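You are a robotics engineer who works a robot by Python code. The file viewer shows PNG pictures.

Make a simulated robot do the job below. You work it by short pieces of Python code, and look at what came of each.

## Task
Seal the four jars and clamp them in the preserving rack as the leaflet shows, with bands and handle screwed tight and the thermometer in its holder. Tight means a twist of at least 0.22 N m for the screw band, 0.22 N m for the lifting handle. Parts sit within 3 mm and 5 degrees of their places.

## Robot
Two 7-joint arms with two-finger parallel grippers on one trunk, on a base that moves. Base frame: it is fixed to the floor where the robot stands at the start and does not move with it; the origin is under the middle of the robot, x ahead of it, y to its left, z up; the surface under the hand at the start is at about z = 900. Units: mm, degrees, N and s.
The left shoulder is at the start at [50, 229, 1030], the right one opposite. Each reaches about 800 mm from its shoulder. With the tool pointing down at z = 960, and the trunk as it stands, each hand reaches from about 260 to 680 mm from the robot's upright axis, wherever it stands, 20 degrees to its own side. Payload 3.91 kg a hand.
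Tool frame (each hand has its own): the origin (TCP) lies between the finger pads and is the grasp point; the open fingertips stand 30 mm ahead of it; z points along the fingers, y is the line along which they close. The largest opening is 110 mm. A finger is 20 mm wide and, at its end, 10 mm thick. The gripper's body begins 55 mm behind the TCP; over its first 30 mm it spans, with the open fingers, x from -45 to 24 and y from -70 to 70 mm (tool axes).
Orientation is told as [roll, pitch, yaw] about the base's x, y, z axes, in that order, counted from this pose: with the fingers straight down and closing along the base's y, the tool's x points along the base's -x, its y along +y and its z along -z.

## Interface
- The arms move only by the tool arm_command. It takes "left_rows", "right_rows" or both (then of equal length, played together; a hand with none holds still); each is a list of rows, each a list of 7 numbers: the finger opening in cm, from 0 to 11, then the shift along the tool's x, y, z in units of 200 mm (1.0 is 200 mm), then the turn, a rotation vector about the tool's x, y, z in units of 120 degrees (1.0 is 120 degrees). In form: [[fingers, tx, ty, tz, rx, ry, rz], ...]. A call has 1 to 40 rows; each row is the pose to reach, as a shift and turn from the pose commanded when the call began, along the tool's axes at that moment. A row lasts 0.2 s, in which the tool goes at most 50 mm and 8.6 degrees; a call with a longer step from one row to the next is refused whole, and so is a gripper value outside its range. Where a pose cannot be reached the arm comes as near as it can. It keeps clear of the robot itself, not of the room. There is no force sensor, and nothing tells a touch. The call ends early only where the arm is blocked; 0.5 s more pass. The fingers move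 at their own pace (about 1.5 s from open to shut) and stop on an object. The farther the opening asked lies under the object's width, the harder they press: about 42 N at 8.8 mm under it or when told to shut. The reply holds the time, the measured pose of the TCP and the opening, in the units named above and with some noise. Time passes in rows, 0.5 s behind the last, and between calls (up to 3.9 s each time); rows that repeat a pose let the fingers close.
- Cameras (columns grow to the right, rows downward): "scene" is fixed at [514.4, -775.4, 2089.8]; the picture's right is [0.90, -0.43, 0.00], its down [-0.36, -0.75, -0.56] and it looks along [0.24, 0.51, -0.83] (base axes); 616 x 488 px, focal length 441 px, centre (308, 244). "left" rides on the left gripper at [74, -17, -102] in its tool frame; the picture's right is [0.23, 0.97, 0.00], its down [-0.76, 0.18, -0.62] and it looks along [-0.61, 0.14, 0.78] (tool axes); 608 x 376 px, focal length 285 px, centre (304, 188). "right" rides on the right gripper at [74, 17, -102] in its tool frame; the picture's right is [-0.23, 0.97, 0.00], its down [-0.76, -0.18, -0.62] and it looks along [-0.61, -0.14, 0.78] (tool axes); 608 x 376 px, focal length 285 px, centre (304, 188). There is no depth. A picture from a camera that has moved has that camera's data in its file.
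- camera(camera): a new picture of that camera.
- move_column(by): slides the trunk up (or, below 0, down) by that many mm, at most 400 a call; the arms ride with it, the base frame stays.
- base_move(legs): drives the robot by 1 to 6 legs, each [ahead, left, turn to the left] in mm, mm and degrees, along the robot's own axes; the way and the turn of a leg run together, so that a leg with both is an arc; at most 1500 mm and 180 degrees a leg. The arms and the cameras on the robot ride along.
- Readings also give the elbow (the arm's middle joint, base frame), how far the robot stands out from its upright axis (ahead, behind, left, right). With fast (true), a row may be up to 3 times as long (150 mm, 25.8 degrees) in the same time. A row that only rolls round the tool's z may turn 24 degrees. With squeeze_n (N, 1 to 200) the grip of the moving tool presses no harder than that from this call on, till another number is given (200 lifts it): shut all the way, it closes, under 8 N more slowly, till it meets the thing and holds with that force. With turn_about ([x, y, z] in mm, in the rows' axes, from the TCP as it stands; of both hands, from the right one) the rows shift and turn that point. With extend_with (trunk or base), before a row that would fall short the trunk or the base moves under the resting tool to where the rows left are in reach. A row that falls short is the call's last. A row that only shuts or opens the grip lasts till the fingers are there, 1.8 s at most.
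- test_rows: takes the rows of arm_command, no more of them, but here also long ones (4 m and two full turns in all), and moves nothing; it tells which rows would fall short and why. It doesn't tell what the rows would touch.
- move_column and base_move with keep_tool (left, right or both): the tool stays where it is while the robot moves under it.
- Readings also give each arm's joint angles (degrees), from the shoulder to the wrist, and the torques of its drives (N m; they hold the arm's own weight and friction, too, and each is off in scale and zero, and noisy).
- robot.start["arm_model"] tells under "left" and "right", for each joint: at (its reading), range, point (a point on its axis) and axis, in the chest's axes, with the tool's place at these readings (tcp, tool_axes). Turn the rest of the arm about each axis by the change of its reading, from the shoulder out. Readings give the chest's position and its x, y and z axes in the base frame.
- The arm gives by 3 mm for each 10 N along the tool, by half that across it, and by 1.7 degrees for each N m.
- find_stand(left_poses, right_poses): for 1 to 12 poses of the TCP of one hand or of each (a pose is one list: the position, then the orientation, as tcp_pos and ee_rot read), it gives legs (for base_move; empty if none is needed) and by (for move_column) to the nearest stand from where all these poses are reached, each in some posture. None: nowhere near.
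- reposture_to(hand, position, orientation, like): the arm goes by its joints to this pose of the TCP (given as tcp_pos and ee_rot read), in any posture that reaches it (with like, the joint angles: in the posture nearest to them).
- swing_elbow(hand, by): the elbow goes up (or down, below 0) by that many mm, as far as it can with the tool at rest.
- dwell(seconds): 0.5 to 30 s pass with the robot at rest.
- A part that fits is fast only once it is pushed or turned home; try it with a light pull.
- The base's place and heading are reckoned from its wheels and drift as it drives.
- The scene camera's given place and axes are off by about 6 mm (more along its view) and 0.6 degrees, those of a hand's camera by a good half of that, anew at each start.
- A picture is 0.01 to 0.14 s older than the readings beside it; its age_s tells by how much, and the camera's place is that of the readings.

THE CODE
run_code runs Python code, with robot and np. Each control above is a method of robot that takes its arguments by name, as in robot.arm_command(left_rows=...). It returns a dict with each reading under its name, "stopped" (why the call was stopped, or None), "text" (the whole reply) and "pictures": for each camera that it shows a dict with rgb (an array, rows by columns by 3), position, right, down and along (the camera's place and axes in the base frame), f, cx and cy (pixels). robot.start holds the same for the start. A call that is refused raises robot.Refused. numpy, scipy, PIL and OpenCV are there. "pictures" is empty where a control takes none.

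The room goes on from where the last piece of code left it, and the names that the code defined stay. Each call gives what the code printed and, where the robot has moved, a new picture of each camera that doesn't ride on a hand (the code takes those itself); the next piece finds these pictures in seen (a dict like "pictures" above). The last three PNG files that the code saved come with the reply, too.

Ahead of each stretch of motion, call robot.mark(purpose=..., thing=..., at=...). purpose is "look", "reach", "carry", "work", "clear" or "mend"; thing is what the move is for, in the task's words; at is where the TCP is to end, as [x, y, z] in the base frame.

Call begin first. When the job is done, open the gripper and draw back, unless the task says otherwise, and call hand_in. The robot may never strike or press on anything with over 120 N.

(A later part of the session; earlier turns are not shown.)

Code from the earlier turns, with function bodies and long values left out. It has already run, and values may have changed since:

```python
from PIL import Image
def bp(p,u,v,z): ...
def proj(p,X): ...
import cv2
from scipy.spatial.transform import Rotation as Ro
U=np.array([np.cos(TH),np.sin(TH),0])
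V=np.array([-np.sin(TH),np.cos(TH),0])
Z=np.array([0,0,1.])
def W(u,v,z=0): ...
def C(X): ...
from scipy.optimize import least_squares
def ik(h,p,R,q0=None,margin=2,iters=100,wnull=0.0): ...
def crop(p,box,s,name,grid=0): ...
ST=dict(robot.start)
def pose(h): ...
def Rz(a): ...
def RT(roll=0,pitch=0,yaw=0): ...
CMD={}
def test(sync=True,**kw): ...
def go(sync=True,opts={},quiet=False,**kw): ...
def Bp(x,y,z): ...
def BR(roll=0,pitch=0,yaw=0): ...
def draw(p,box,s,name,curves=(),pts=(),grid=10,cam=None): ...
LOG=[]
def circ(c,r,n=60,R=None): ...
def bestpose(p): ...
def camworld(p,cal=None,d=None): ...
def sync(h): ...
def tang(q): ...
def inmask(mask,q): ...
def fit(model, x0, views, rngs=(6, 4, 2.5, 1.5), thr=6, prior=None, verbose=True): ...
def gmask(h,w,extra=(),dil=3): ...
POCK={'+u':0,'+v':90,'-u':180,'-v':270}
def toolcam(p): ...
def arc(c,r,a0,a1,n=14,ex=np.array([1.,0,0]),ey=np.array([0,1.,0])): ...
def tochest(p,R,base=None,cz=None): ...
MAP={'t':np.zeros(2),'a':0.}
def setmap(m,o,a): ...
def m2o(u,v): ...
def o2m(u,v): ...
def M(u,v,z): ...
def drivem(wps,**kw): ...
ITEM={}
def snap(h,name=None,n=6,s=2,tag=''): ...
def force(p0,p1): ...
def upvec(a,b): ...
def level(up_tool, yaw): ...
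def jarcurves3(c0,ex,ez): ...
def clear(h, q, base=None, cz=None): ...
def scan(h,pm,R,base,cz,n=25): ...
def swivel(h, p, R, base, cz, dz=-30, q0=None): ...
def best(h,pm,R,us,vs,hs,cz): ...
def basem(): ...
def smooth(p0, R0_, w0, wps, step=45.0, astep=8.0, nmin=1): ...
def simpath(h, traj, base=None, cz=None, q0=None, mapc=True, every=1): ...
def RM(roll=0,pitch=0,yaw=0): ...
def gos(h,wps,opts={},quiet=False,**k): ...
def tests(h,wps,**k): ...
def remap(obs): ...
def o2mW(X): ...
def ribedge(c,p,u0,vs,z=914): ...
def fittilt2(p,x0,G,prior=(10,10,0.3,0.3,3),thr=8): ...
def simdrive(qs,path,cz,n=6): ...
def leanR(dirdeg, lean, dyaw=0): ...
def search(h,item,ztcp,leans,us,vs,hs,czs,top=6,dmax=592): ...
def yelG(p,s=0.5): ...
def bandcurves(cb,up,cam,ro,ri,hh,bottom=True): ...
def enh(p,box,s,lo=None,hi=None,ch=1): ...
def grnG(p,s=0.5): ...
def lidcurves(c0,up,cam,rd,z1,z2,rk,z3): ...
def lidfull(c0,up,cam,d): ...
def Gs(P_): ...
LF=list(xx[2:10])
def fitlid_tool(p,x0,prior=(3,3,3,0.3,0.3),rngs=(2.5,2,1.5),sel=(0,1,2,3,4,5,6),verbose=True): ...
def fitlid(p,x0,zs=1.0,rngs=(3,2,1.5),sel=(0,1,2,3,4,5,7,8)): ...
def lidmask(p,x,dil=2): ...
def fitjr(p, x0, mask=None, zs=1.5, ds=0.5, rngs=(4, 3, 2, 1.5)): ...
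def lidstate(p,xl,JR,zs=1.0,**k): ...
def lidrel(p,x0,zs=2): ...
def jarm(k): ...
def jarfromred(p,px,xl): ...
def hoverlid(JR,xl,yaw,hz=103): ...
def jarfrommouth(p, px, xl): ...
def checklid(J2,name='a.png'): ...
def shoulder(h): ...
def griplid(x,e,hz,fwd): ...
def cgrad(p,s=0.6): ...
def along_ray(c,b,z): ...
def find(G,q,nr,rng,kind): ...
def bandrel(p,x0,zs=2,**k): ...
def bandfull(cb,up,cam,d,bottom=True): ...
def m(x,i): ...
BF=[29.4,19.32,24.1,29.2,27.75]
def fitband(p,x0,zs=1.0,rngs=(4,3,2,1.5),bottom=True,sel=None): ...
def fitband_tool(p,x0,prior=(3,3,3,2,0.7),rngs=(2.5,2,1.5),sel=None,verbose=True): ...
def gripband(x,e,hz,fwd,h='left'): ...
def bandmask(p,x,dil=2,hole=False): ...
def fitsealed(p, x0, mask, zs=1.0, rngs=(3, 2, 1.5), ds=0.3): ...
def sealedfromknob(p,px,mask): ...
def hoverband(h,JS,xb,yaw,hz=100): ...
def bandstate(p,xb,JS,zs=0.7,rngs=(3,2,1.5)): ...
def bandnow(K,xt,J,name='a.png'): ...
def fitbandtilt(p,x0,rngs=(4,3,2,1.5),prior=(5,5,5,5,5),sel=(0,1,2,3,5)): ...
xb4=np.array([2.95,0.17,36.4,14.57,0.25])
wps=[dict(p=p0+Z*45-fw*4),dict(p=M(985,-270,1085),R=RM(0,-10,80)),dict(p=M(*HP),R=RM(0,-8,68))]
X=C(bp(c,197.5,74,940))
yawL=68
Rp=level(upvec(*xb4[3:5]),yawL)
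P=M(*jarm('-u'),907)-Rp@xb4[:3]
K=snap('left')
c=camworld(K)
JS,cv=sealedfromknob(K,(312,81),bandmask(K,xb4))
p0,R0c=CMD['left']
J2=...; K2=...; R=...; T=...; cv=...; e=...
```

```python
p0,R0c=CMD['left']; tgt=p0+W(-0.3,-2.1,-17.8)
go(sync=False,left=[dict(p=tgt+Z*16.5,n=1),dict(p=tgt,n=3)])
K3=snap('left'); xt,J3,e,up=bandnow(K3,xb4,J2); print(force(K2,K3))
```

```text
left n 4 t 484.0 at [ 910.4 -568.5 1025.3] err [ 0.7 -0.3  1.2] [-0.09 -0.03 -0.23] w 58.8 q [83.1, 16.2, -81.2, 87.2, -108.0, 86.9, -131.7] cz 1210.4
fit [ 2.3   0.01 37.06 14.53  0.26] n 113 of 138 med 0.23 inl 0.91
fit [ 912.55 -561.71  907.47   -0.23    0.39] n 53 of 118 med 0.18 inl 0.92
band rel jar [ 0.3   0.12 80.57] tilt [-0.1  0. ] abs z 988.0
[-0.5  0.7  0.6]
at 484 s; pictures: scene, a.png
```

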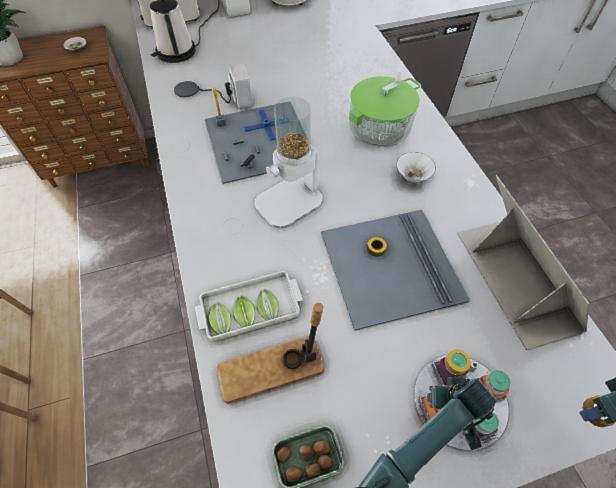

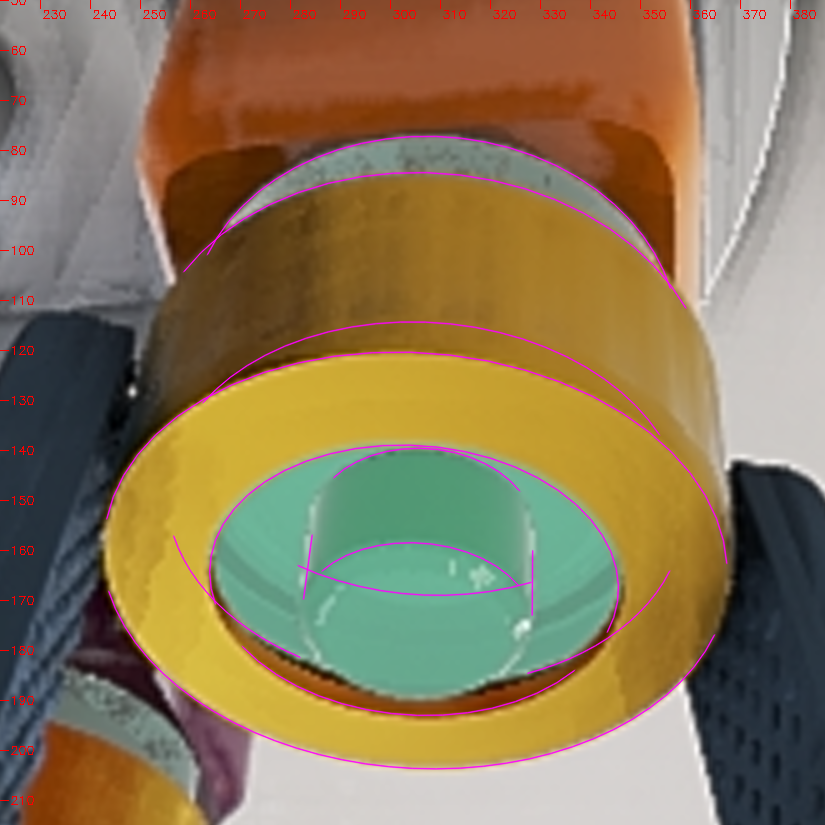

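```python
p0,R0c=CMD['left']
go(sync=False,left=[dict(p=p0-Z*3,n=2)])
K4=snap('left'); xt,J4,e,up=bandnow(K4,xt,J3); print(force(K2,K4))
```

```text
left n 2 t 484.5 at [ 910.7 -568.7 1025.3] err [ 1.  -0.5  4.2] [-0.09 -0.03 -0.23] w 58.8 q [83.1, 16.1, -81.2, 87.1, -108.1, 86.9, -131.7] cz 1210.5
fit [ 2.22  0.02 37.17 14.42  0.29] n 113 of 138 med 0.25 inl 0.91
fit [ 912.77 -561.92  907.78   -0.39    0.25] n 51 of 118 med 0.21 inl 0.94
band rel jar [ 0.38  0.42 80.22] tilt [-0.1 -0.1] abs z 988.0
[-3.4 -0.3  6.4]
at 485 s; pictures: scene, a.png
```

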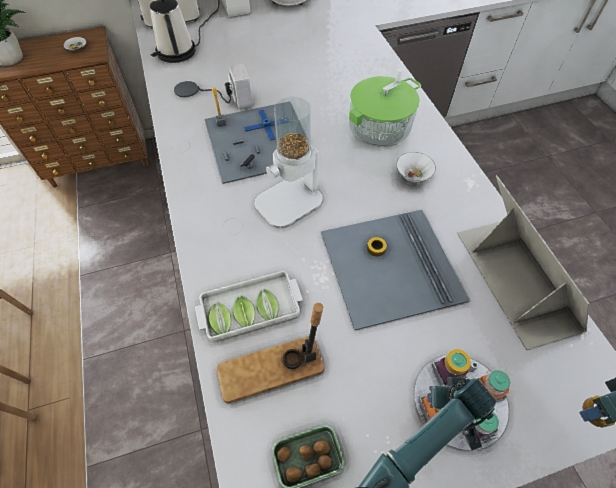

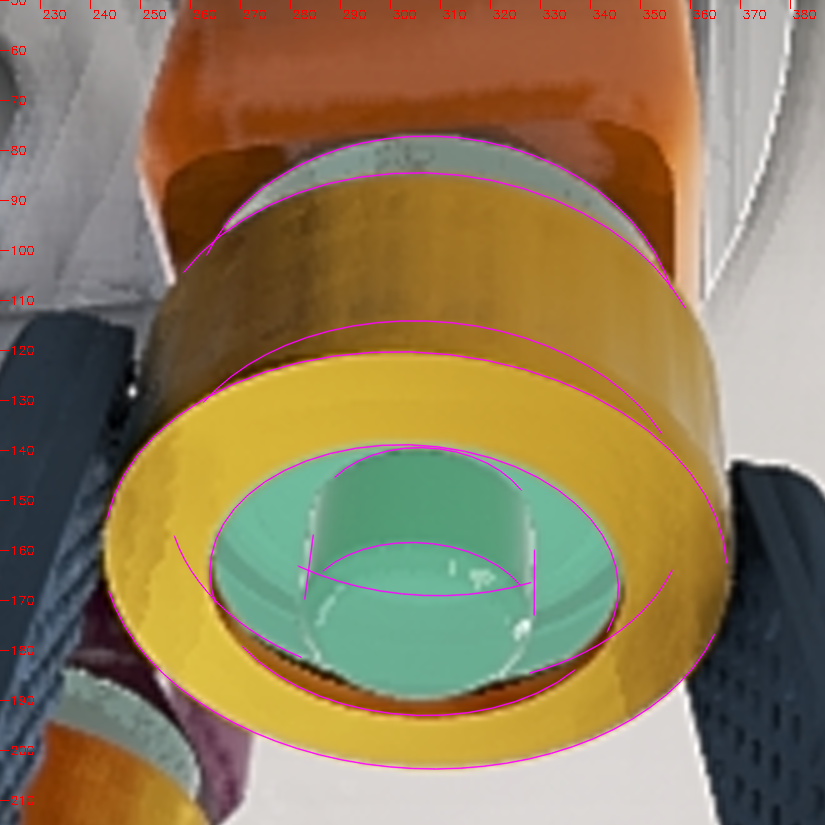

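```python
setmap(jarm('-u'),[912.8,-561.2],MAP['a']); print(basem())
KR=snap('right'); xb1,cv=fitband_tool(KR,[1.3,0,33,0.3,-0.1],prior=(3,3,3,0.3,0.3),rngs=(4,3,2,1.5))
draw(toolcam(KR),(215,70,385,230),5,'a.png',cv)
sync('right')
for yaw in (100,110,120,130):
    R=RT(0,0,yaw); pc,Rc=tochest(M(*jarm('+u'),1022),R); q,e_=ik('right',pc,Rc,ST['right_joint angles']); print(yaw,q.round())
print([ (L['h'],L['tau'][6]) for L in LOG[-30:]])
```

```text
(np.float64(1015.8711583736955), np.float64(-1048.7102727806916), np.float64(89.52587816028375))
fit [ 0.59 -0.38 35.07 -1.    0.29] n 116 of 138 med 0.34 inl 0.95
100 [  97.   30. -101.   84.  -83.   84. -138.]
110 [  97.   31. -101.   84.  -83.   84. -148.]
120 [  97.   31. -100.   84.  -83.   84. -158.]
130 [  96.   31.  -99.   84.  -84.   85. -168.]
[('left', np.float64(0.09)), ('left', np.float64(0.05)), ('left', np.float64(0.0)), ('left', np.float64(0.03)), ('left', np.float64(0.08)), ('left', np.float64(0.07)), ('left', np.float64(0.03)), ('left', np.float64(0.0)), ('left', np.float64(0.03)), ('left', np.float64(0.06)), ('left', np.float64(0.0)), ('left', np.float64(0.1)), ('left', np.float64(0.06)), ('left', np.float64(0.03)), ('left', np.float64(0.08)), ('left', np.float64(0.05)), ('left', np.float64(0.07)), ('left', np.float64(-0.01)), ('left', np.float64(0.03)), ('left', np.float64(0.1)), ('left', np.float64(0.05)), ('left', np.float64(0.04)), ('left', np.float64(0.02)), ('left', np.float64(0.03)), ('left', np.float64(0.04)), ('left', np.float64(0.08)), ('left', np.float64(0.01)), ('left', np.float64(0.08)), ('left', np.float64(0.05)), ('right', np.float64(0.05))]
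at 485 s; pictures: a.png
```

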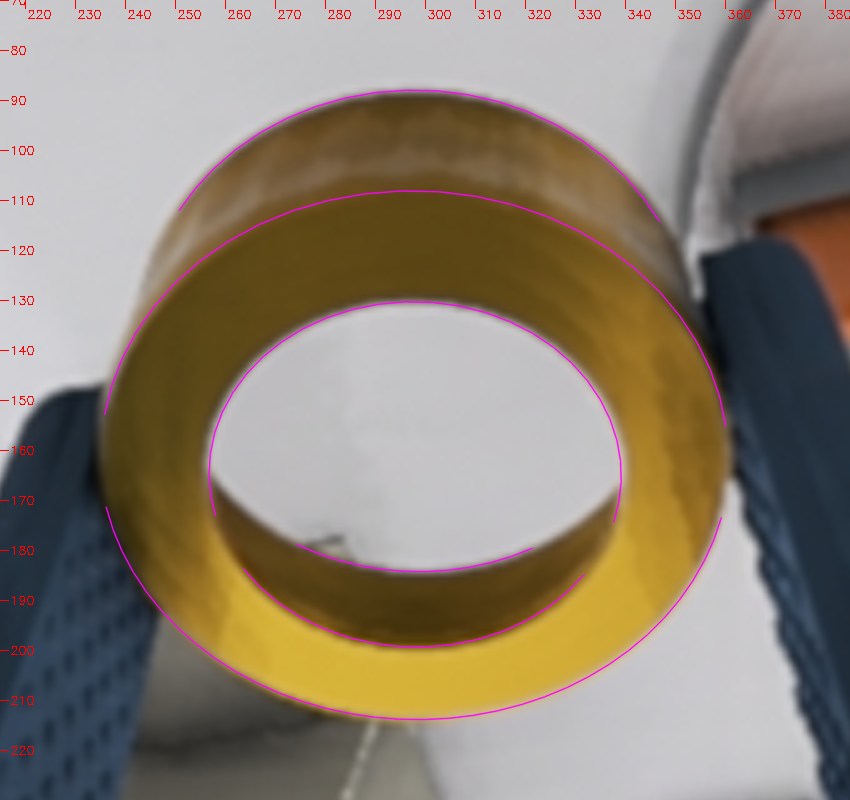

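```python
xb1=np.array([1.2,-0.2,34.0,0.0,0.0])
p0,R0c=CMD['left']
robot.mark(purpose='carry',thing='screw band',at=M(*jarm('+u'),1022).round().tolist())
trL=[(p0+Z*2.5,R0c,78)]*3+smooth(p0+Z*2.5,R0c,78,[dict(p=p0+Z*45-V*5),dict(p=Bp(450,130,1125),R=BR(0,-10,-22)),dict(p=Bp(380,242,1165),R=BR(0,-6,-15),w=78)])
Rp=RT(0,0,122); P=M(*jarm('+u'),907)-Rp@xb1[:3]
trR=smooth(*CMD['right'],40,[dict(p=P+Z*175+U*15-V*22,R=RT(0,0,116)),dict(p=P+Z*136,R=Rp,step=25)])
trR=[(CMD['right'][0],CMD['right'][1],40)]*(len(trL)-len(trR))+trR
print([round(np.linalg.norm(a[0]-b[0])) for a,b in zip(trL,trR)])
r=test(sync=False,left=trL,right=trR)
if 'every row' in r['text']:
    go(sync=False,left=trL,right=trR)
    K=snap('right'); c=camworld(K)
    draw(c,(200,0,400,200),5,'a.png',[circ(M(*jarm('+u'),1002.5),25.33)]); KLo=snap('left','b.png')
```

```text
[314, 314, 314, 296, 294, 276, 282, 300, 322, 352, 385, 422]
12 rows: every row is in reach
left n 12 t 487.5 at [ 672.7 -701.7 1166.7] err [-0.2  1.   1.7] [ 0.1  -0.03 -0.3 ] w 77.6 q [98.2, 60.3, -70.5, 119.8, -77.0, 106.4, -133.2] cz 1212.7
right n 12 t 487.5 at [1060.6 -561.5 1076.1] err [ 0.2 -0.8 -0.9] [ 0.19 -0.12 -0.15] w 58.6 q [101.0, 30.2, -97.1, 82.7, -80.6, 89.8, -160.6] cz 1212.7
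at 488 s; pictures: scene, a.png, b.png
```

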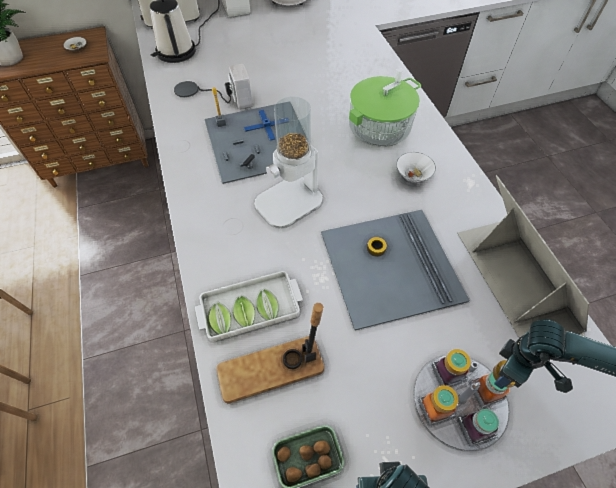

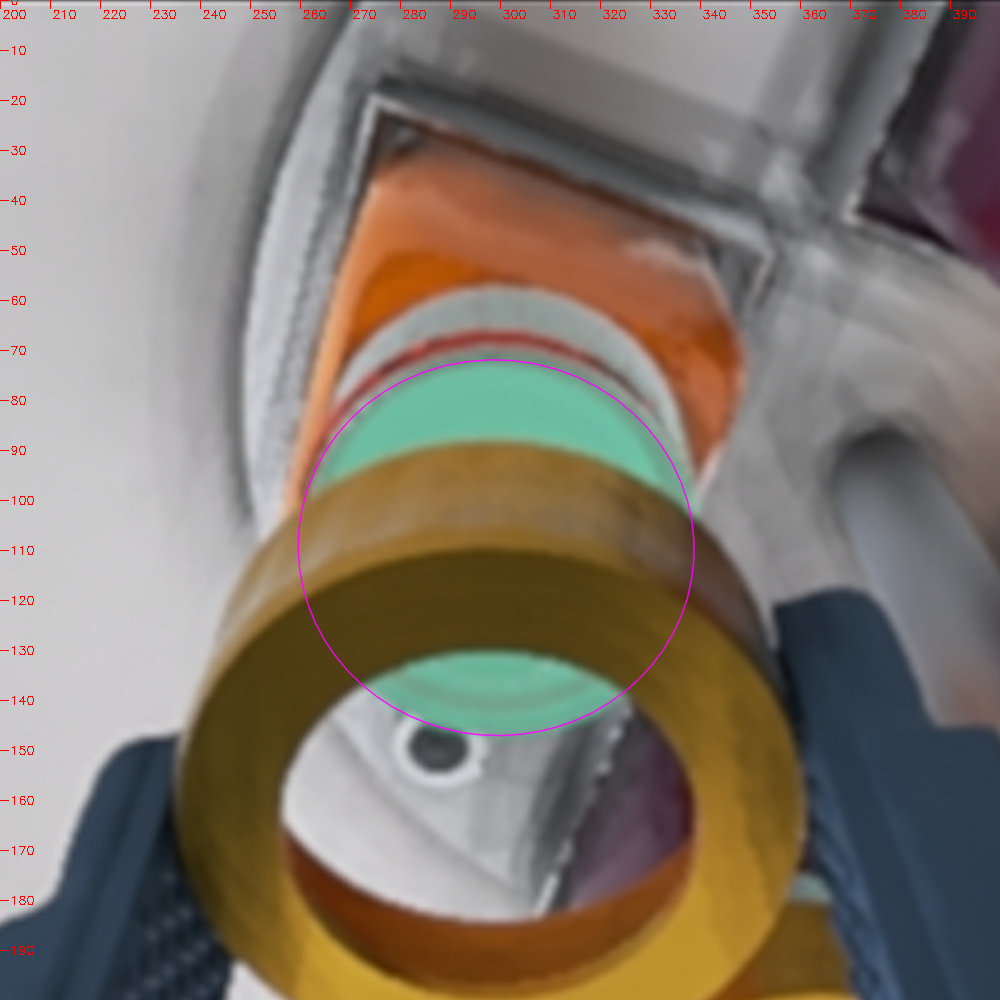

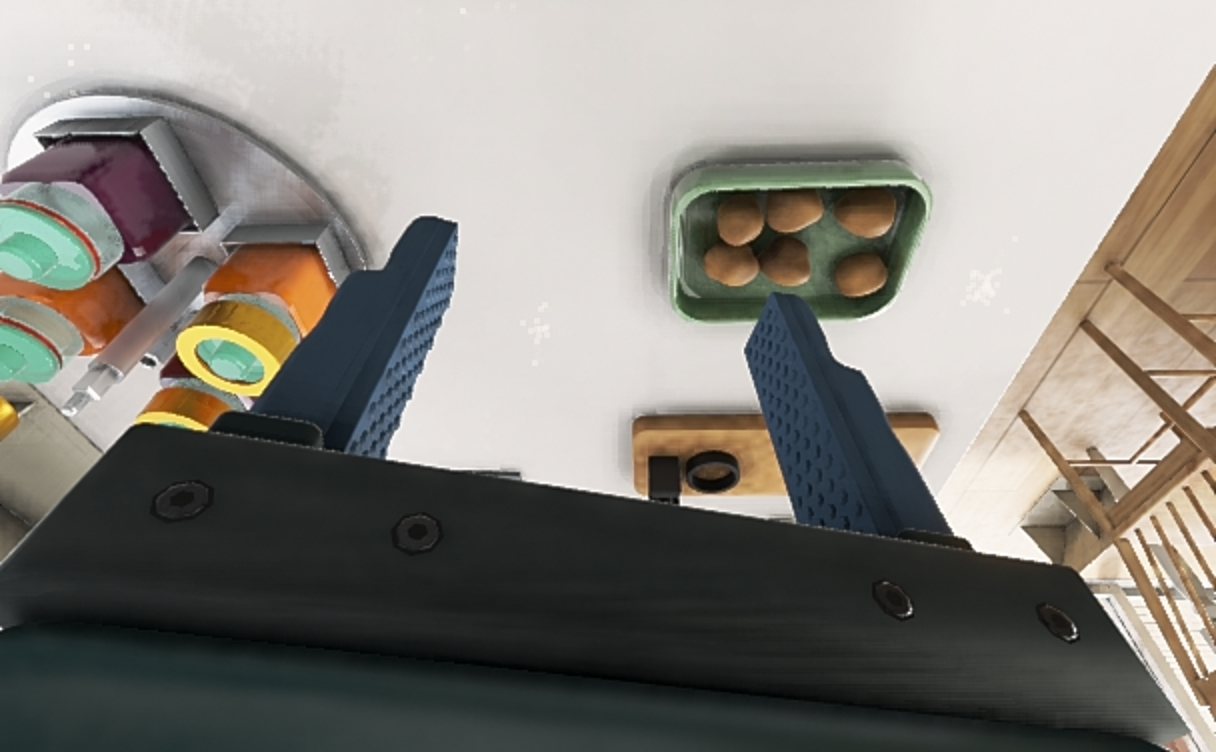

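```python
def bandmask2(p,x,dil=2):
    # band with the see-through part left open
    c=toolcam(p); up=upvec(x[3],x[4]); ex=np.cross([0,1.,0],up); ex/=np.linalg.norm(ex); ey=np.cross(up,ex)
    Q=lambda P: cv2.convexHull(np.round(proj(c,P)-0.5).astype(np.int32))
    m=np.zeros((376,608),np.uint8); a=m.copy(); b=m.copy()
    cv2.fillConvexPoly(m,Q(np.vstack([arc(x[:3]+up*h,BF[0],0,360,40,ex,ey) for h in(0,BF[2])])),1)
    cv2.fillConvexPoly(a,Q(arc(x[:3]+up*BF[2],BF[1],0,360,40,ex,ey)),1); cv2.fillConvexPoly(b,Q(arc(x[:3],BF[4],0,360,40,ex,ey)),1)
    m[(a>0)&(b>0)]=0
    return cv2.dilate(m,np.ones((2*dil+1,2*dil+1),np.uint8))>0
def fitsealed(p,x0,mask,zs=1.0,rngs=(3,2,1.5),ds=0.3):
    c=camworld(p); G=cgrad(p)
    def m(x,i):
        c0=W(*x[:3]); ex=c['position']-c0; ex[2]=0; ex/=np.linalg.norm(ex); cl=c0+W(x[3],x[4],85.6)
        L=lidfull(cl,Z,c,LF); far=arc(cl+Z*LF[2],LF[0],155,205,12,ex,np.cross(Z,ex))
        # far edge of the disc only where the knob does not hide it
        hid=(proj(c,far[6])-proj(c,cl+Z*LF[4]-ex*LF[3]))@(proj(c,cl-ex*10)-proj(c,cl))<4
        return jarcurves3(c0,ex,Z)[:1]+[L[j] for j in(1,2,3,4,5,7,8)]+[(far+(Z*1e4 if hid else 0),'edge')]
    x=fit(m,list(x0[:5]),[(c,G,gmask(p['h'],p['w'],[],1)|mask)],rngs=rngs,thr=8,prior=[10,10,zs,ds,ds]); return x,[P for P,k in m(x,0)][:-1]
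JS,cv=fitsealed(K,[*m2o(*jarm('+u')),907,0,0],bandmask2(K,xb1),zs=0.7)
draw(c,(245,45,355,160),5,'b.png',cv)
T,R=bestpose(K); e=T+R@xb1[:3]-W(*JS[:3]); print(C(e))
p0,R0c=CMD['right']
if abs(JS[2]-907)<2.5 and np.linalg.norm(e[:2])<5:
    go(sync=False,right=[dict(p=p0-e+Z*116,n=1),dict(p=p0-e+Z*99.5,n=1)])
    K2=snap('right')
    J2,cv=fitsealed(K2,JS,bandmask2(K2,xb1),zs=0.7,ds=0.1); T,R=bestpose(K2); e=T+R@xb1[:3]-W(*J2[:3]); print(C(e).round(2),C(T+R@xb1[:3]-W(*JS[:3])).round(2))
    draw(camworld(K2),(215,55,380,220),5,'a.png',cv);
```

```text
fit [1061.32 -563.67  911.88    0.08   -1.06] n 61 of 130 med 0.2 inl 0.93
[  0.01132984   1.6079194  129.96570386]
at 488 s; pictures: b.png
```

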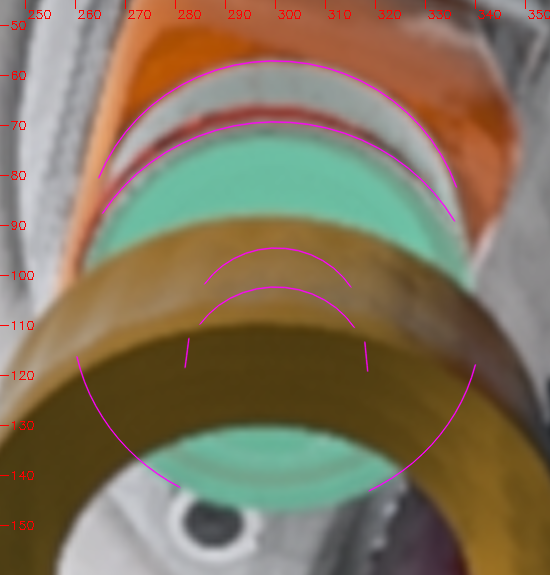

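```python
def fit(model,x0,views,rngs=(6,4,2.5,1.5),thr=6,prior=None,verbose=True):
    # robust loss on the picture residuals only; the prior stays quadratic
    x=np.array(x0,float); x0=np.array(x0,float)
    for rng in rngs:
        obs=[]
        for i,(cam,G,mask) in enumerate(views):
            for j,(P,kind) in enumerate(model(x,i)):
                q=proj(cam,P); nr=tang(q); Gj=G[j] if isinstance(G,list) else G
                d,w=find(Gj,q,nr,rng,kind); ok=(w>thr)&inmask(mask,q)
                obs.append((i,j,ok,q+nr*d[:,None],nr))
        fs=max(1,rng/2)
        def raw(x):
            ms=[model(x,i) for i in range(len(views))]
            return np.concatenate([(((proj(views[i][0],ms[i][j][0])-t)*nr).sum(1))[ok] for i,j,ok,t,nr in obs])/0.5
        def res(x):
            r=raw(x); r=np.sign(r)*fs*np.sqrt(np.log1p((r/fs)**2))
            return r if prior is None else np.r_[r,(x-x0)/np.array(prior)]
        x=least_squares(res,x).x
    e=np.abs(raw(x))*0.5; n=len(e)
    if verbose: print('fit',x.round(2),'n',n,'of',sum(len(o[2]) for o in obs),'med',np.median(e).round(2) if n else None,'inl',(e<0.8).mean().round(2) if n else None)
    return x
JS,cv=fitsealed(K,[*m2o(*jarm('+u')),907,0,0],bandmask2(K,xb1),zs=0.1,rngs=(1.5,1.5))
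draw(c,(245,45,355,160),5,'b.png',cv)
T,R=bestpose(K); e=T+R@xb1[:3]-W(*JS[:3]); print(C(e))
p0,R0c=CMD['right']
if np.linalg.norm(e[:2])<5:
    go(sync=False,right=[dict(p=p0-e+Z*116,n=1),dict(p=p0-e+Z*99.5,n=1)])
    K2=snap('right')
    J2,cv=fitsealed(K2,JS,bandmask2(K2,xb1),zs=0.3,ds=0.1); T,R=bestpose(K2); e=T+R@xb1[:3]-W(*J2[:3]); print(C(e).round(2),C(T+R@xb1[:3]-W(*JS[:3])).round(2))
    draw(camworld(K2),(215,55,380,220),5,'a.png',cv);
```

```text
fit [1060.82 -562.54  907.02   -0.1     0.67] n 48 of 130 med 0.18 inl 0.96
[  0.50543063   0.48603593 134.83028766]
right n 2 t 488.4 at [1060.9 -563.2 1040.5] err [ 1.  -1.9 -1.2] [ 0.19 -0.12 -0.25] w 58.6 q [97.7, 30.7, -98.4, 84.0, -83.2, 86.4, -159.9] cz 1212.7
fit [1061.21 -562.5   907.42   -0.14    0.69] n 70 of 130 med 0.22 inl 0.9
[ 0.79 -1.16 99.05] [ 1.18 -1.11 99.45]
at 488 s; pictures: scene, b.png, a.png
```

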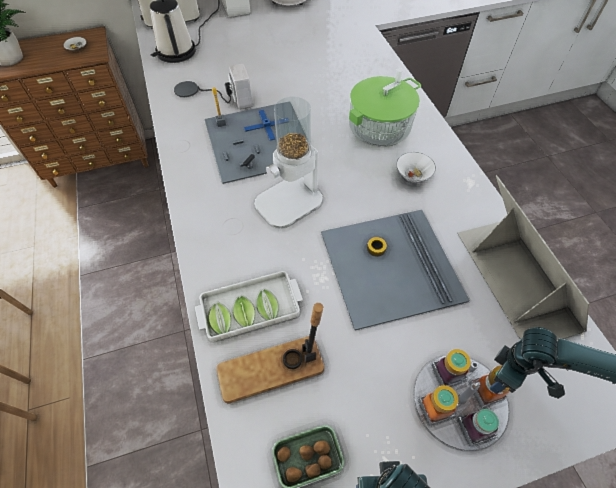

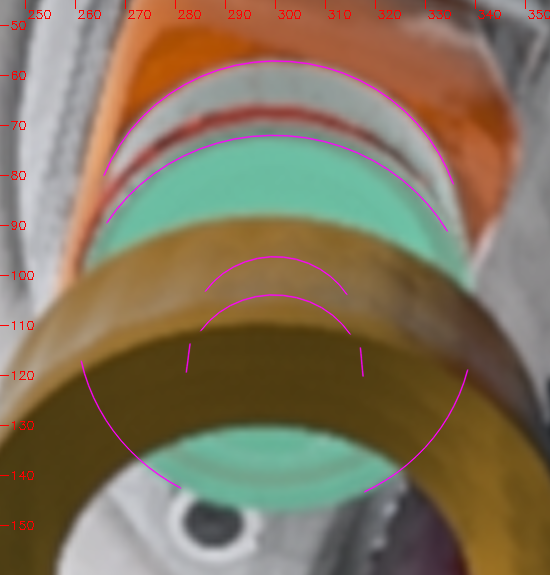

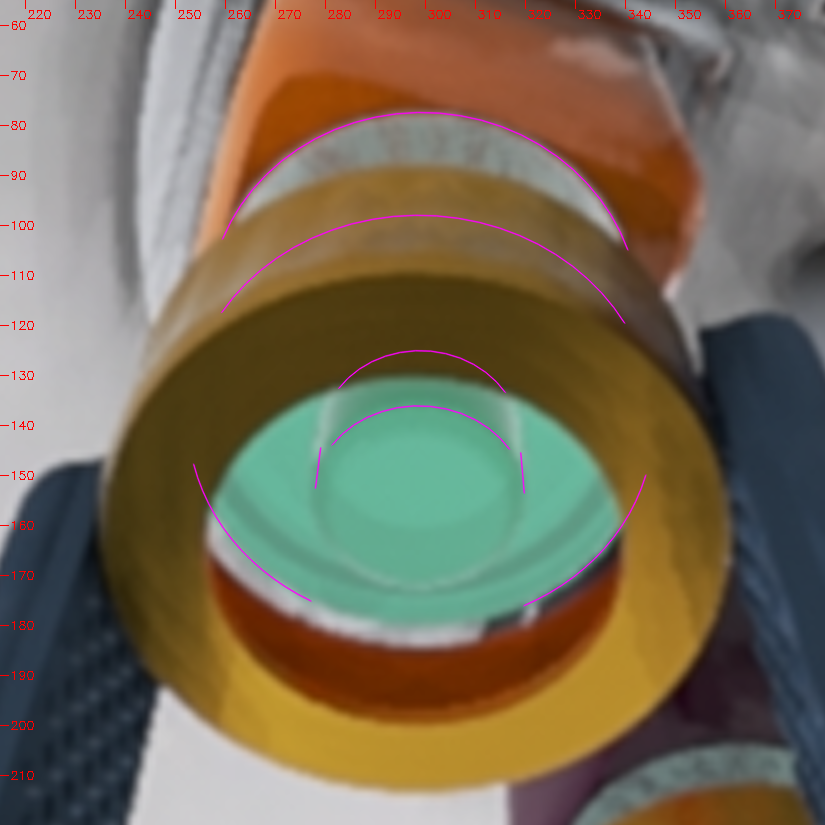

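```python
p0,R0c=CMD['right']; tgt=p0+W(-0.8,1.15,-19.6)
go(sync=False,right=[dict(p=tgt+Z*17.5,n=1),dict(p=tgt,n=3)])
K3=snap('right'); xt,J3,e,up=bandnow(K3,xb1,J2); print(force(K2,K3),K2['tau'],K3['tau'])
KL0=snap('left')
T,R=bestpose(K3); print('tcp rel jar',C(T-W(*J3[:3])))
p0,R0c=CMD['right']
def screwtraj(h,ax,angs,dzs,w):
    # turn clockwise (seen from above) about the vertical through ax; angs, dzs cumulative
    p0,R0c=CMD[h]; a=np.array([ax[0],ax[1],p0[2]]); out=[]
    for an,dz in zip(angs,dzs):
        Q=Rz(-an); out.append((a+Q@(p0-a)+Z*dz,Q@R0c,w))
    return out
ax=p0+R0c@np.array([xb1[0],0,0])
test(sync=False,right=screwtraj('right',ax,np.arange(1,16)*20.,-np.arange(1,16)*0.25,40));
```

```text
right n 4 t 489.6 at [1059.9 -559.3 1025.8] err [0.8 0.8 3.7] [ 0.83 -0.19 -0.05] w 58.6 q [96.1, 30.2, -98.9, 83.4, -84.7, 84.6, -159.9] cz 1212.6
fit [ 2.35 -0.09 34.98  7.31 -1.21] n 75 of 138 med 0.39 inl 0.79
fit [1061.97 -563.11  908.74   -0.04    0.78] n 58 of 130 med 0.16 inl 0.88
band rel jar [-0.98  1.81 82.07] tilt [-3.   6.1] abs z 990.8
[-0.1  1.8  8. ] [14.64  0.01  5.32 -0.57 -0.03 -0.01 -0.02] [10.49 -0.25  2.52 -0.01  0.45  0.29  0.05]
tcp rel jar [ -2.41982812   3.28538802 117.0691611 ]
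15 rows: every row is in reach
at 490 s; pictures: scene, a.png
```

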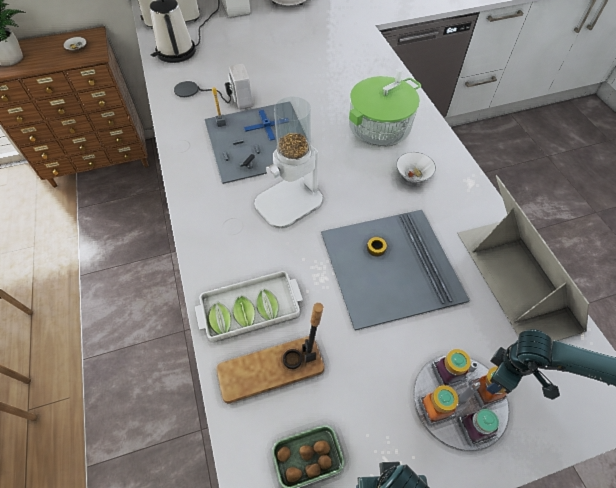

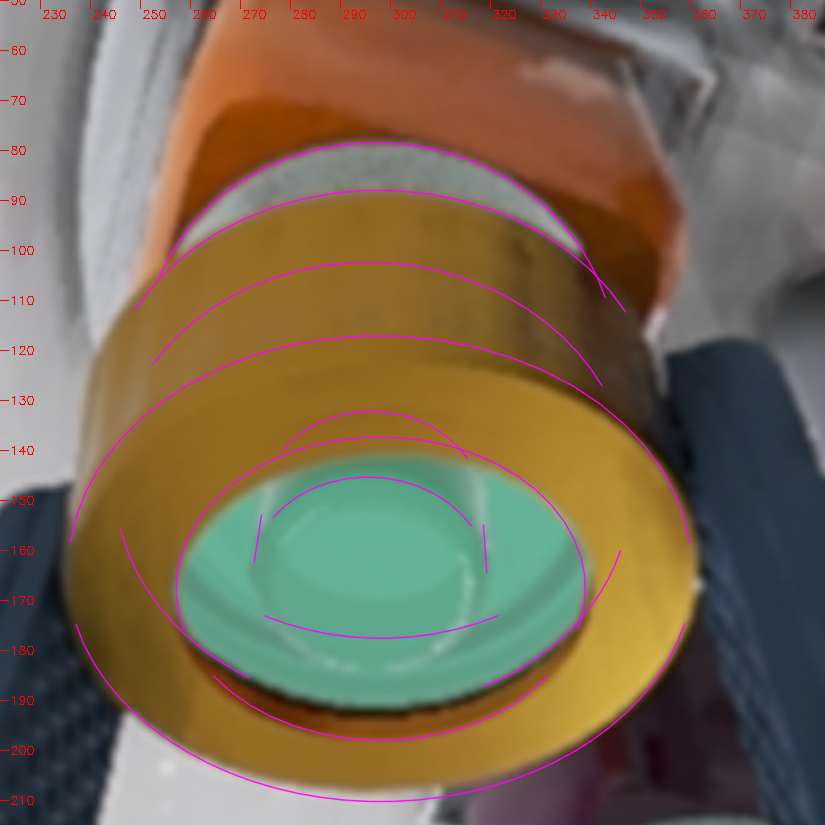

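```python
xt,cv=fitband_tool(K3,[3.5,-0.1,34,11.5,-0.3],prior=(3,3,3,4,1),rngs=(4,3,2,1.5),sel=(1,2,3,5))
xt,J3,e,up=bandnow(K3,xt,J2)
T,R=bestpose(K3); print(C(T),C(CMD['right'][0]))
crop(KL0,(0,100,120,240),7,'b.png');
```

```text
fit [ 3.8  -0.09 33.84 11.53 -0.34] n 91 of 100 med 0.28 inl 0.89
fit [ 3.88 -0.07 33.76 11.68 -0.36] n 101 of 138 med 0.3 inl 0.88
fit [1061.97 -563.11  908.75   -0.04    0.77] n 59 of 130 med 0.16 inl 0.88
band rel jar [-0.19  0.49 83.27] tilt [-6.   9.3] abs z 992.0
[1059.55462229 -559.82346828 1025.81361495] [1059.08835746 -560.07989785 1022.06971234]
at 490 s; pictures: a.png, b.png
```

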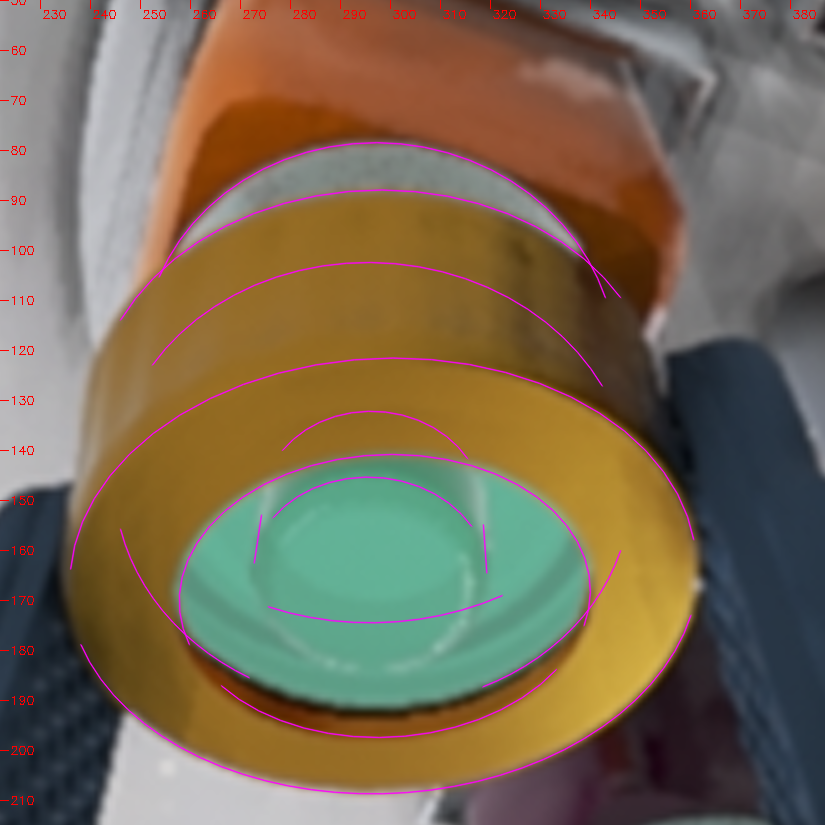

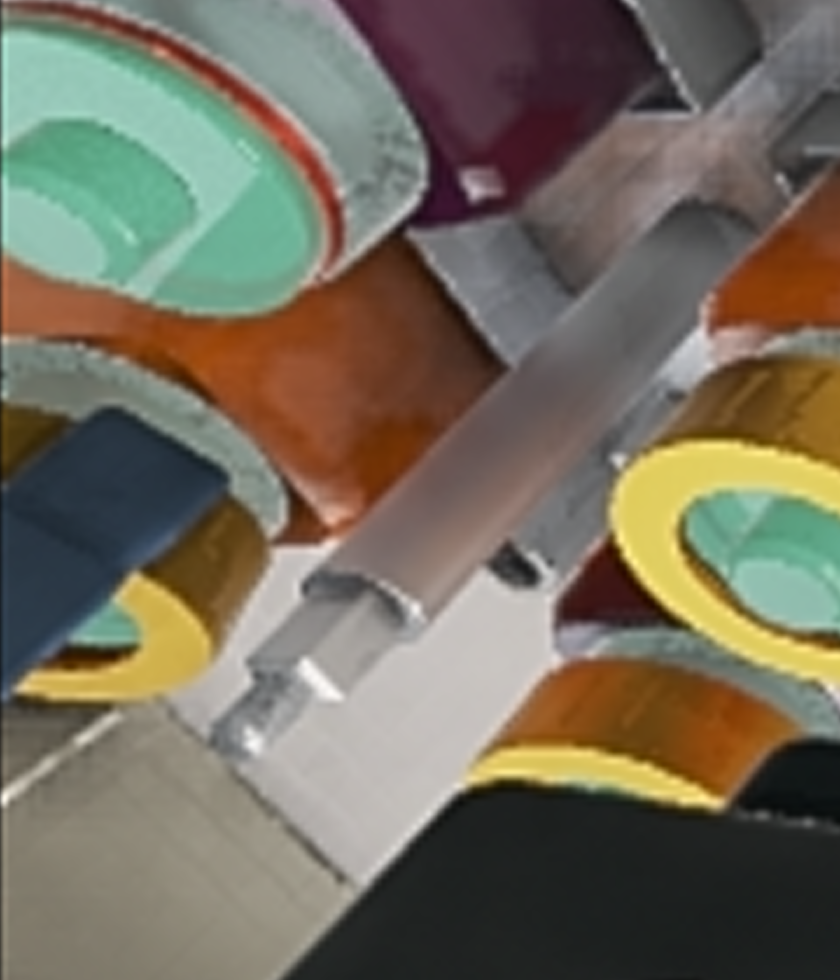

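```python
robot.mark(purpose='mend',thing='screw band',at=(W(*J2[:3])+Z*115).round().tolist())
p0,R0c=CMD['right']; back=R0c@np.array([1.,0,0])
p1=p0+back*2.6+Z*3.2
go(sync=False,right=[dict(p=p1,n=2)])
K4=snap('right'); xt,J4,e,up=bandnow(K4,xt,J2); print(force(K2,K4))
```

```text
right n 2 t 490.2 at [1059.4 -560.1 1027.2] err [-1.1  2.2  1.9] [ 0.56  0.23 -0.15] w 58.6 q [96.1, 30.7, -98.7, 83.9, -84.5, 84.5, -159.9] cz 1213.6
fit [ 3.81 -0.06 33.82 11.57 -0.32] n 100 of 138 med 0.29 inl 0.86
fit [1061.64 -563.37  909.14   -0.2     0.97] n 61 of 130 med 0.17 inl 0.92
band rel jar [-0.01 -0.19 83.72] tilt [-5.6  9.3] abs z 992.9
[-2.1  5.   1.4]
at 490 s; pictures: scene, a.png
```

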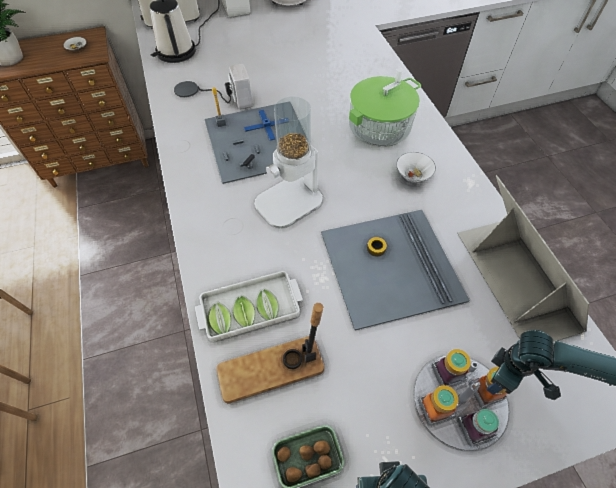

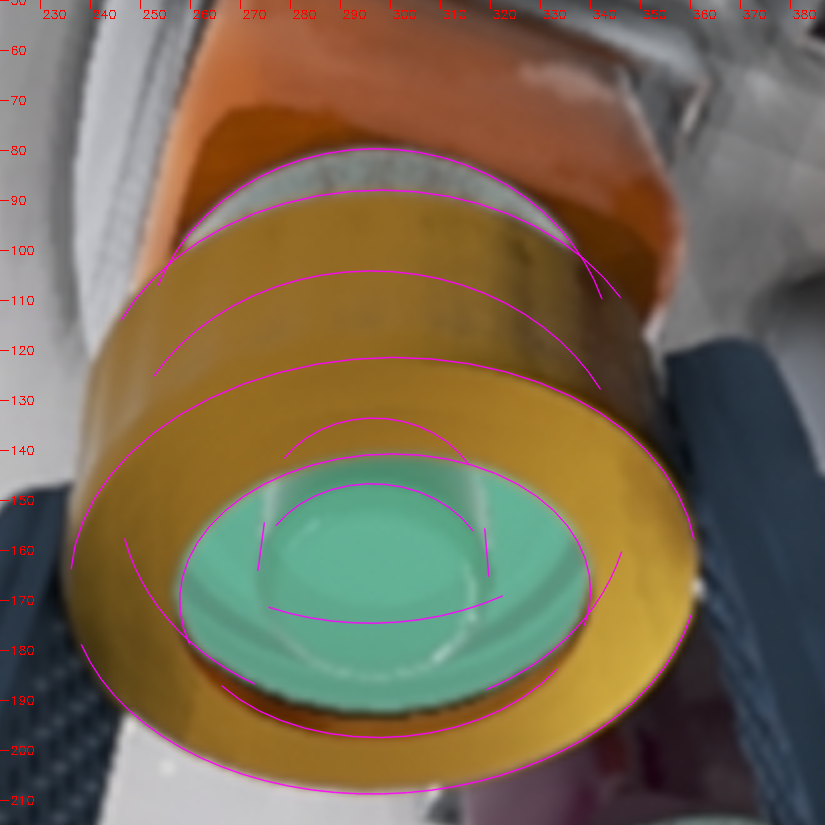

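```python
go(sync=False,right=[dict(w=68,n=3)])
K5=snap('right'); c=camworld(K5)
x,cv=fitbandtilt(K5,[1061.5,-562.5,988,0,0],rngs=(5,4,3,2,1.5))
draw(c,(222,50,387,215),5,'a.png',cv);
```

```text
right n 3 t 491.2 at [1062.2 -561.5 1024.4] err [ 1.8  0.8 -0.9] [ 0.05 -0.08 -0.15] w 68.3 q [96.0, 30.6, -98.9, 83.6, -84.2, 84.9, -160.1] cz 1213.7
fit [1061.63 -563.85  989.39    0.29   -0.03] n 100 of 126 med 0.3 inl 0.8
at 491 s; pictures: scene, a.png
```

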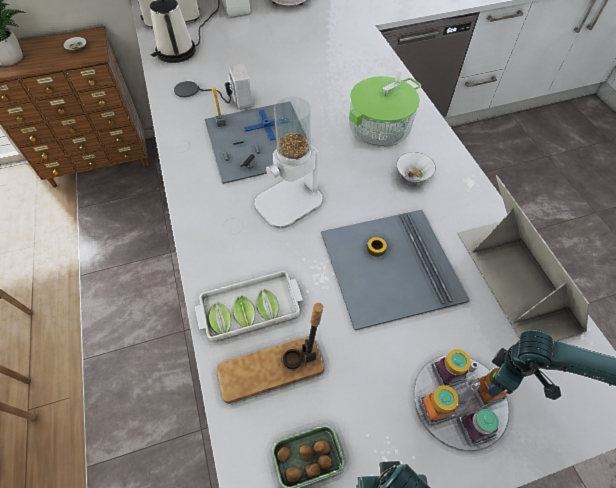

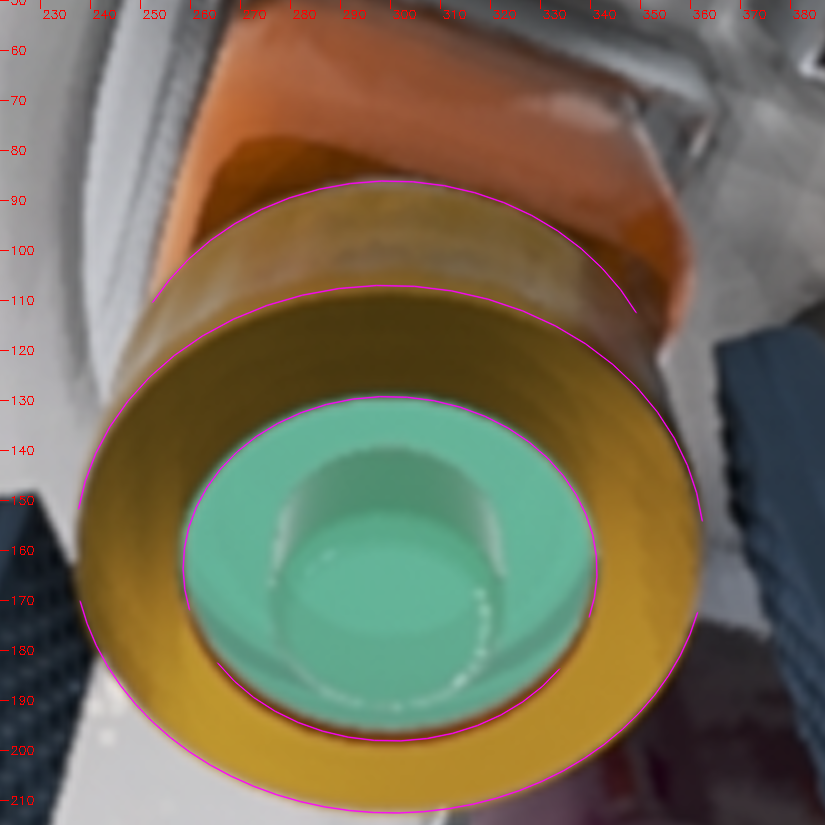

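```python
def bandonjar(K,x0,zs=0.5):
    x,cv=fitband(K,x0,zs=zs,sel=(0,1,2,3,5),rngs=(3,2,1.5)); T,R=bestpose(K); xt=R.T@(W(*x)-T); print('band in tool',xt.round(2)); return x,cv,xt
x,cv,xt=bandonjar(K5,[1061.3,-563.3,988.2])
T,R=bestpose(K5); p0,R0c=CMD['right']
d=W(*x)+Z*34-T; print(C(d))
robot.mark(purpose='work',thing='screw band',at=(W(*x)+Z*28).round().tolist())
go(sync=False,opts=dict(squeeze_n=25),right=[dict(p=p0+d,n=2),dict(w=40,n=4)])
K6=snap('right'); x,cv,xt=bandonjar(K6,x); print(K5['tau'],K6['tau'],force(K5,K6))
draw(camworld(K6),(222,50,387,215),5,'a.png',cv);
```

```text
fit [1061.68 -563.8   989.28] n 103 of 126 med 0.37 inl 0.78
band in tool [ 1.35  0.83 35.05]
[ 0.04724399 -1.61153053 -1.0478811 ]
right n 6 t 492.9 at [1061.6 -562.  1023.4] err [ 1.1  1.9 -0.8] [ 0.11 -0.17 -0.15] w 58.5 q [95.9, 30.7, -98.9, 84.1, -84.4, 84.8, -159.8] cz 1213.7
fit [1061.05 -563.02  989.77] n 92 of 126 med 0.31 inl 0.82
band in tool [ 0.15  0.08 33.94]
[15.5  -1.22  5.02 -0.51  0.06  0.07 -0.02] [15.44 -0.56  5.09 -0.04  0.1   0.14  0.1 ] [-1.   1.5 -0.8]
at 493 s; pictures: scene, a.png
```

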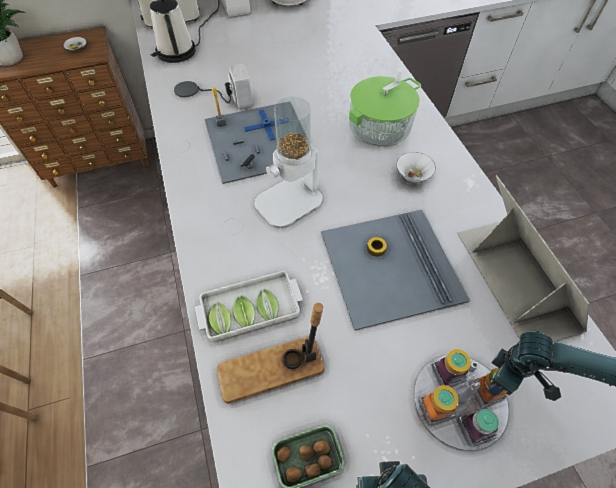

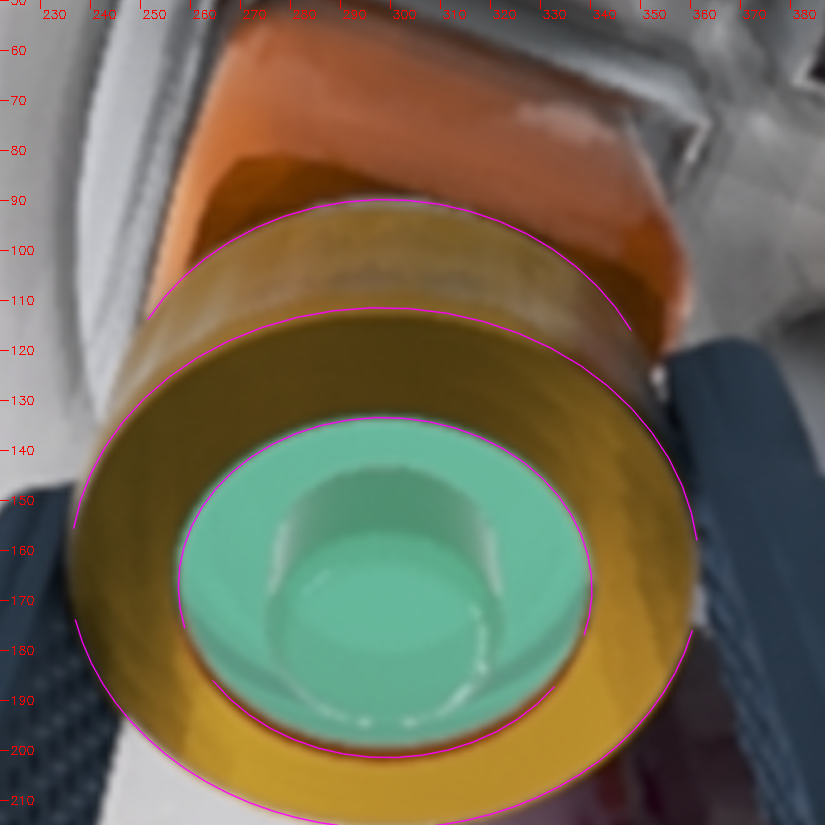

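```python
def knobz(K,z0):
    # lid's plug bottom in the tool frame, seen through the band's hole
    c=toolcam(K); up=np.array([0,0,-1.]); 
    m=lambda x,i:[lidfull(np.array(x[:3]),up,c,LF)[j] for j in (4,5,7,8)]+[(arc(np.array(x[:3])+up*LF[4],LF[3],120,240,14,np.array([1.,0,0]),np.array([0,1.,0])),'edge')]
    x=fit(m,[0,0,z0],[(c,cgrad(K),gmask(K['h'],K['w'],[],0))],rngs=(5,3,2),thr=4,prior=[0.3,1,10],verbose=False); return x
SL=[]
def turn(h,ang,dz,w=40,per=20.,pre=0.,opts={},pic=True):
    n=int(np.ceil(abs(ang)/per)); a=np.arange(1,n+1)/n
    p0,R0c=CMD[h]
    go(sync=False,opts=opts,quiet=True,**{h:screwtraj(h,p0,a*ang,pre+a*dz,w)})
    K=snap(h); SL.append(K); p,R=pose(h); er=np.degrees(Ro.from_matrix(R@CMD[h][1].T).as_rotvec())
    print('q7',K['q'][6],'tau',K['tau'],'z',p[2],'err',C(p-CMD[h][0]).round(1),er.round(2),'w',K['w'],'t',K['t'])
    return K
print(knobz(K6,31))
K7=turn('right',120,-1.7,pre=-2); print(knobz(K7,29),force(K6,K7))
crop(K7,(222,50,387,225),4,'a.png'); KL1=snap('left')
Image.fromarray(np.hstack([crop(KL0,(0,30,200,240),3,None),crop(KL1,(0,30,200,240),3,None)])).save('b.png')
```

```text
[ 0.00968621 -0.18094155 27.00835075]
Traceback (most recent call last):
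  File "code229", line 15, in <module>
    K7=turn('right',120,-1.7,pre=-2); print(knobz(K7,29),force(K6,K7))
  File "code229", line 10, in turn
    go(sync=False,opts=opts,quiet=True,**{h:screwtraj(h,p0,a*ang,pre+a*dz,w)})
    ~~^^^^^^^^^^^^^^^^^^^^^^^^^^^^^^^^^^^^^^^^^^^^^^^^^^^^^^^^^^^^^^^^^^^^^^^^
  File "code12", line 42, in go
    r=upd(robot.arm_command(**{h+'_rows':torows(*S[h],T[h][i:i+40]) for h in T},**opts))
          ~~~~~~~~~~~~~~~~~^^^^^^^^^^^^^^^^^^^^^^^^^^^^^^^^^^^^^^^^^^^^^^^^^^^^^^^^^^^^
Refused: row 1 steps farther than a row can; nothing moved
at 493 s; pictures: scene
```

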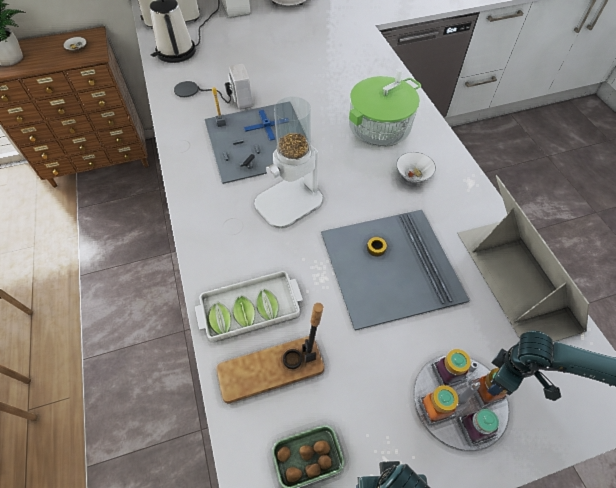

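```python
def turn(h,ang,dz,w=40,per=20.,pre=0.,opts={},pic=True):
    n=int(np.ceil(abs(ang)/per)); a=np.arange(1,n+1)/n
    p0,R0c=CMD[h]; an=a*ang; dzs=pre+a*dz
    if pre: an=np.r_[0,an]; dzs=np.r_[pre,dzs]
    go(sync=False,opts=opts,quiet=True,**{h:screwtraj(h,p0,an,dzs,w)})
    K=snap(h); SL.append(K); p,R=pose(h); er=np.degrees(Ro.from_matrix(R@CMD[h][1].T).as_rotvec())
    print('q7',K['q'][6],'tau',K['tau'],'z',p[2],'err',C(p-CMD[h][0]).round(1),er.round(2),'w',K['w'],'t',K['t'])
    return K
K7=turn('right',120,-1.7,pre=-2); print(knobz(K7,26),force(K6,K7))
crop(K7,(222,50,387,225),4,'a.png'); KL1=snap('left')
Image.fromarray(np.hstack([crop(KL0,(0,30,200,240),3,None),crop(KL1,(0,30,200,240),3,None)])).save('b.png')
```

```text
q7 -40.4 tau [13.32 -0.32  3.35 -0.06  0.08  0.18  0.07] z 1020.1 err [ 0.8  0.3 -0.4] [-0.18  0.22  0.05] w 58.5 t 494.7
[ 0.11951949  0.78158166 27.71057519] [-0.7 -0.2  4.7]
at 495 s; pictures: scene, a.png, b.png
```

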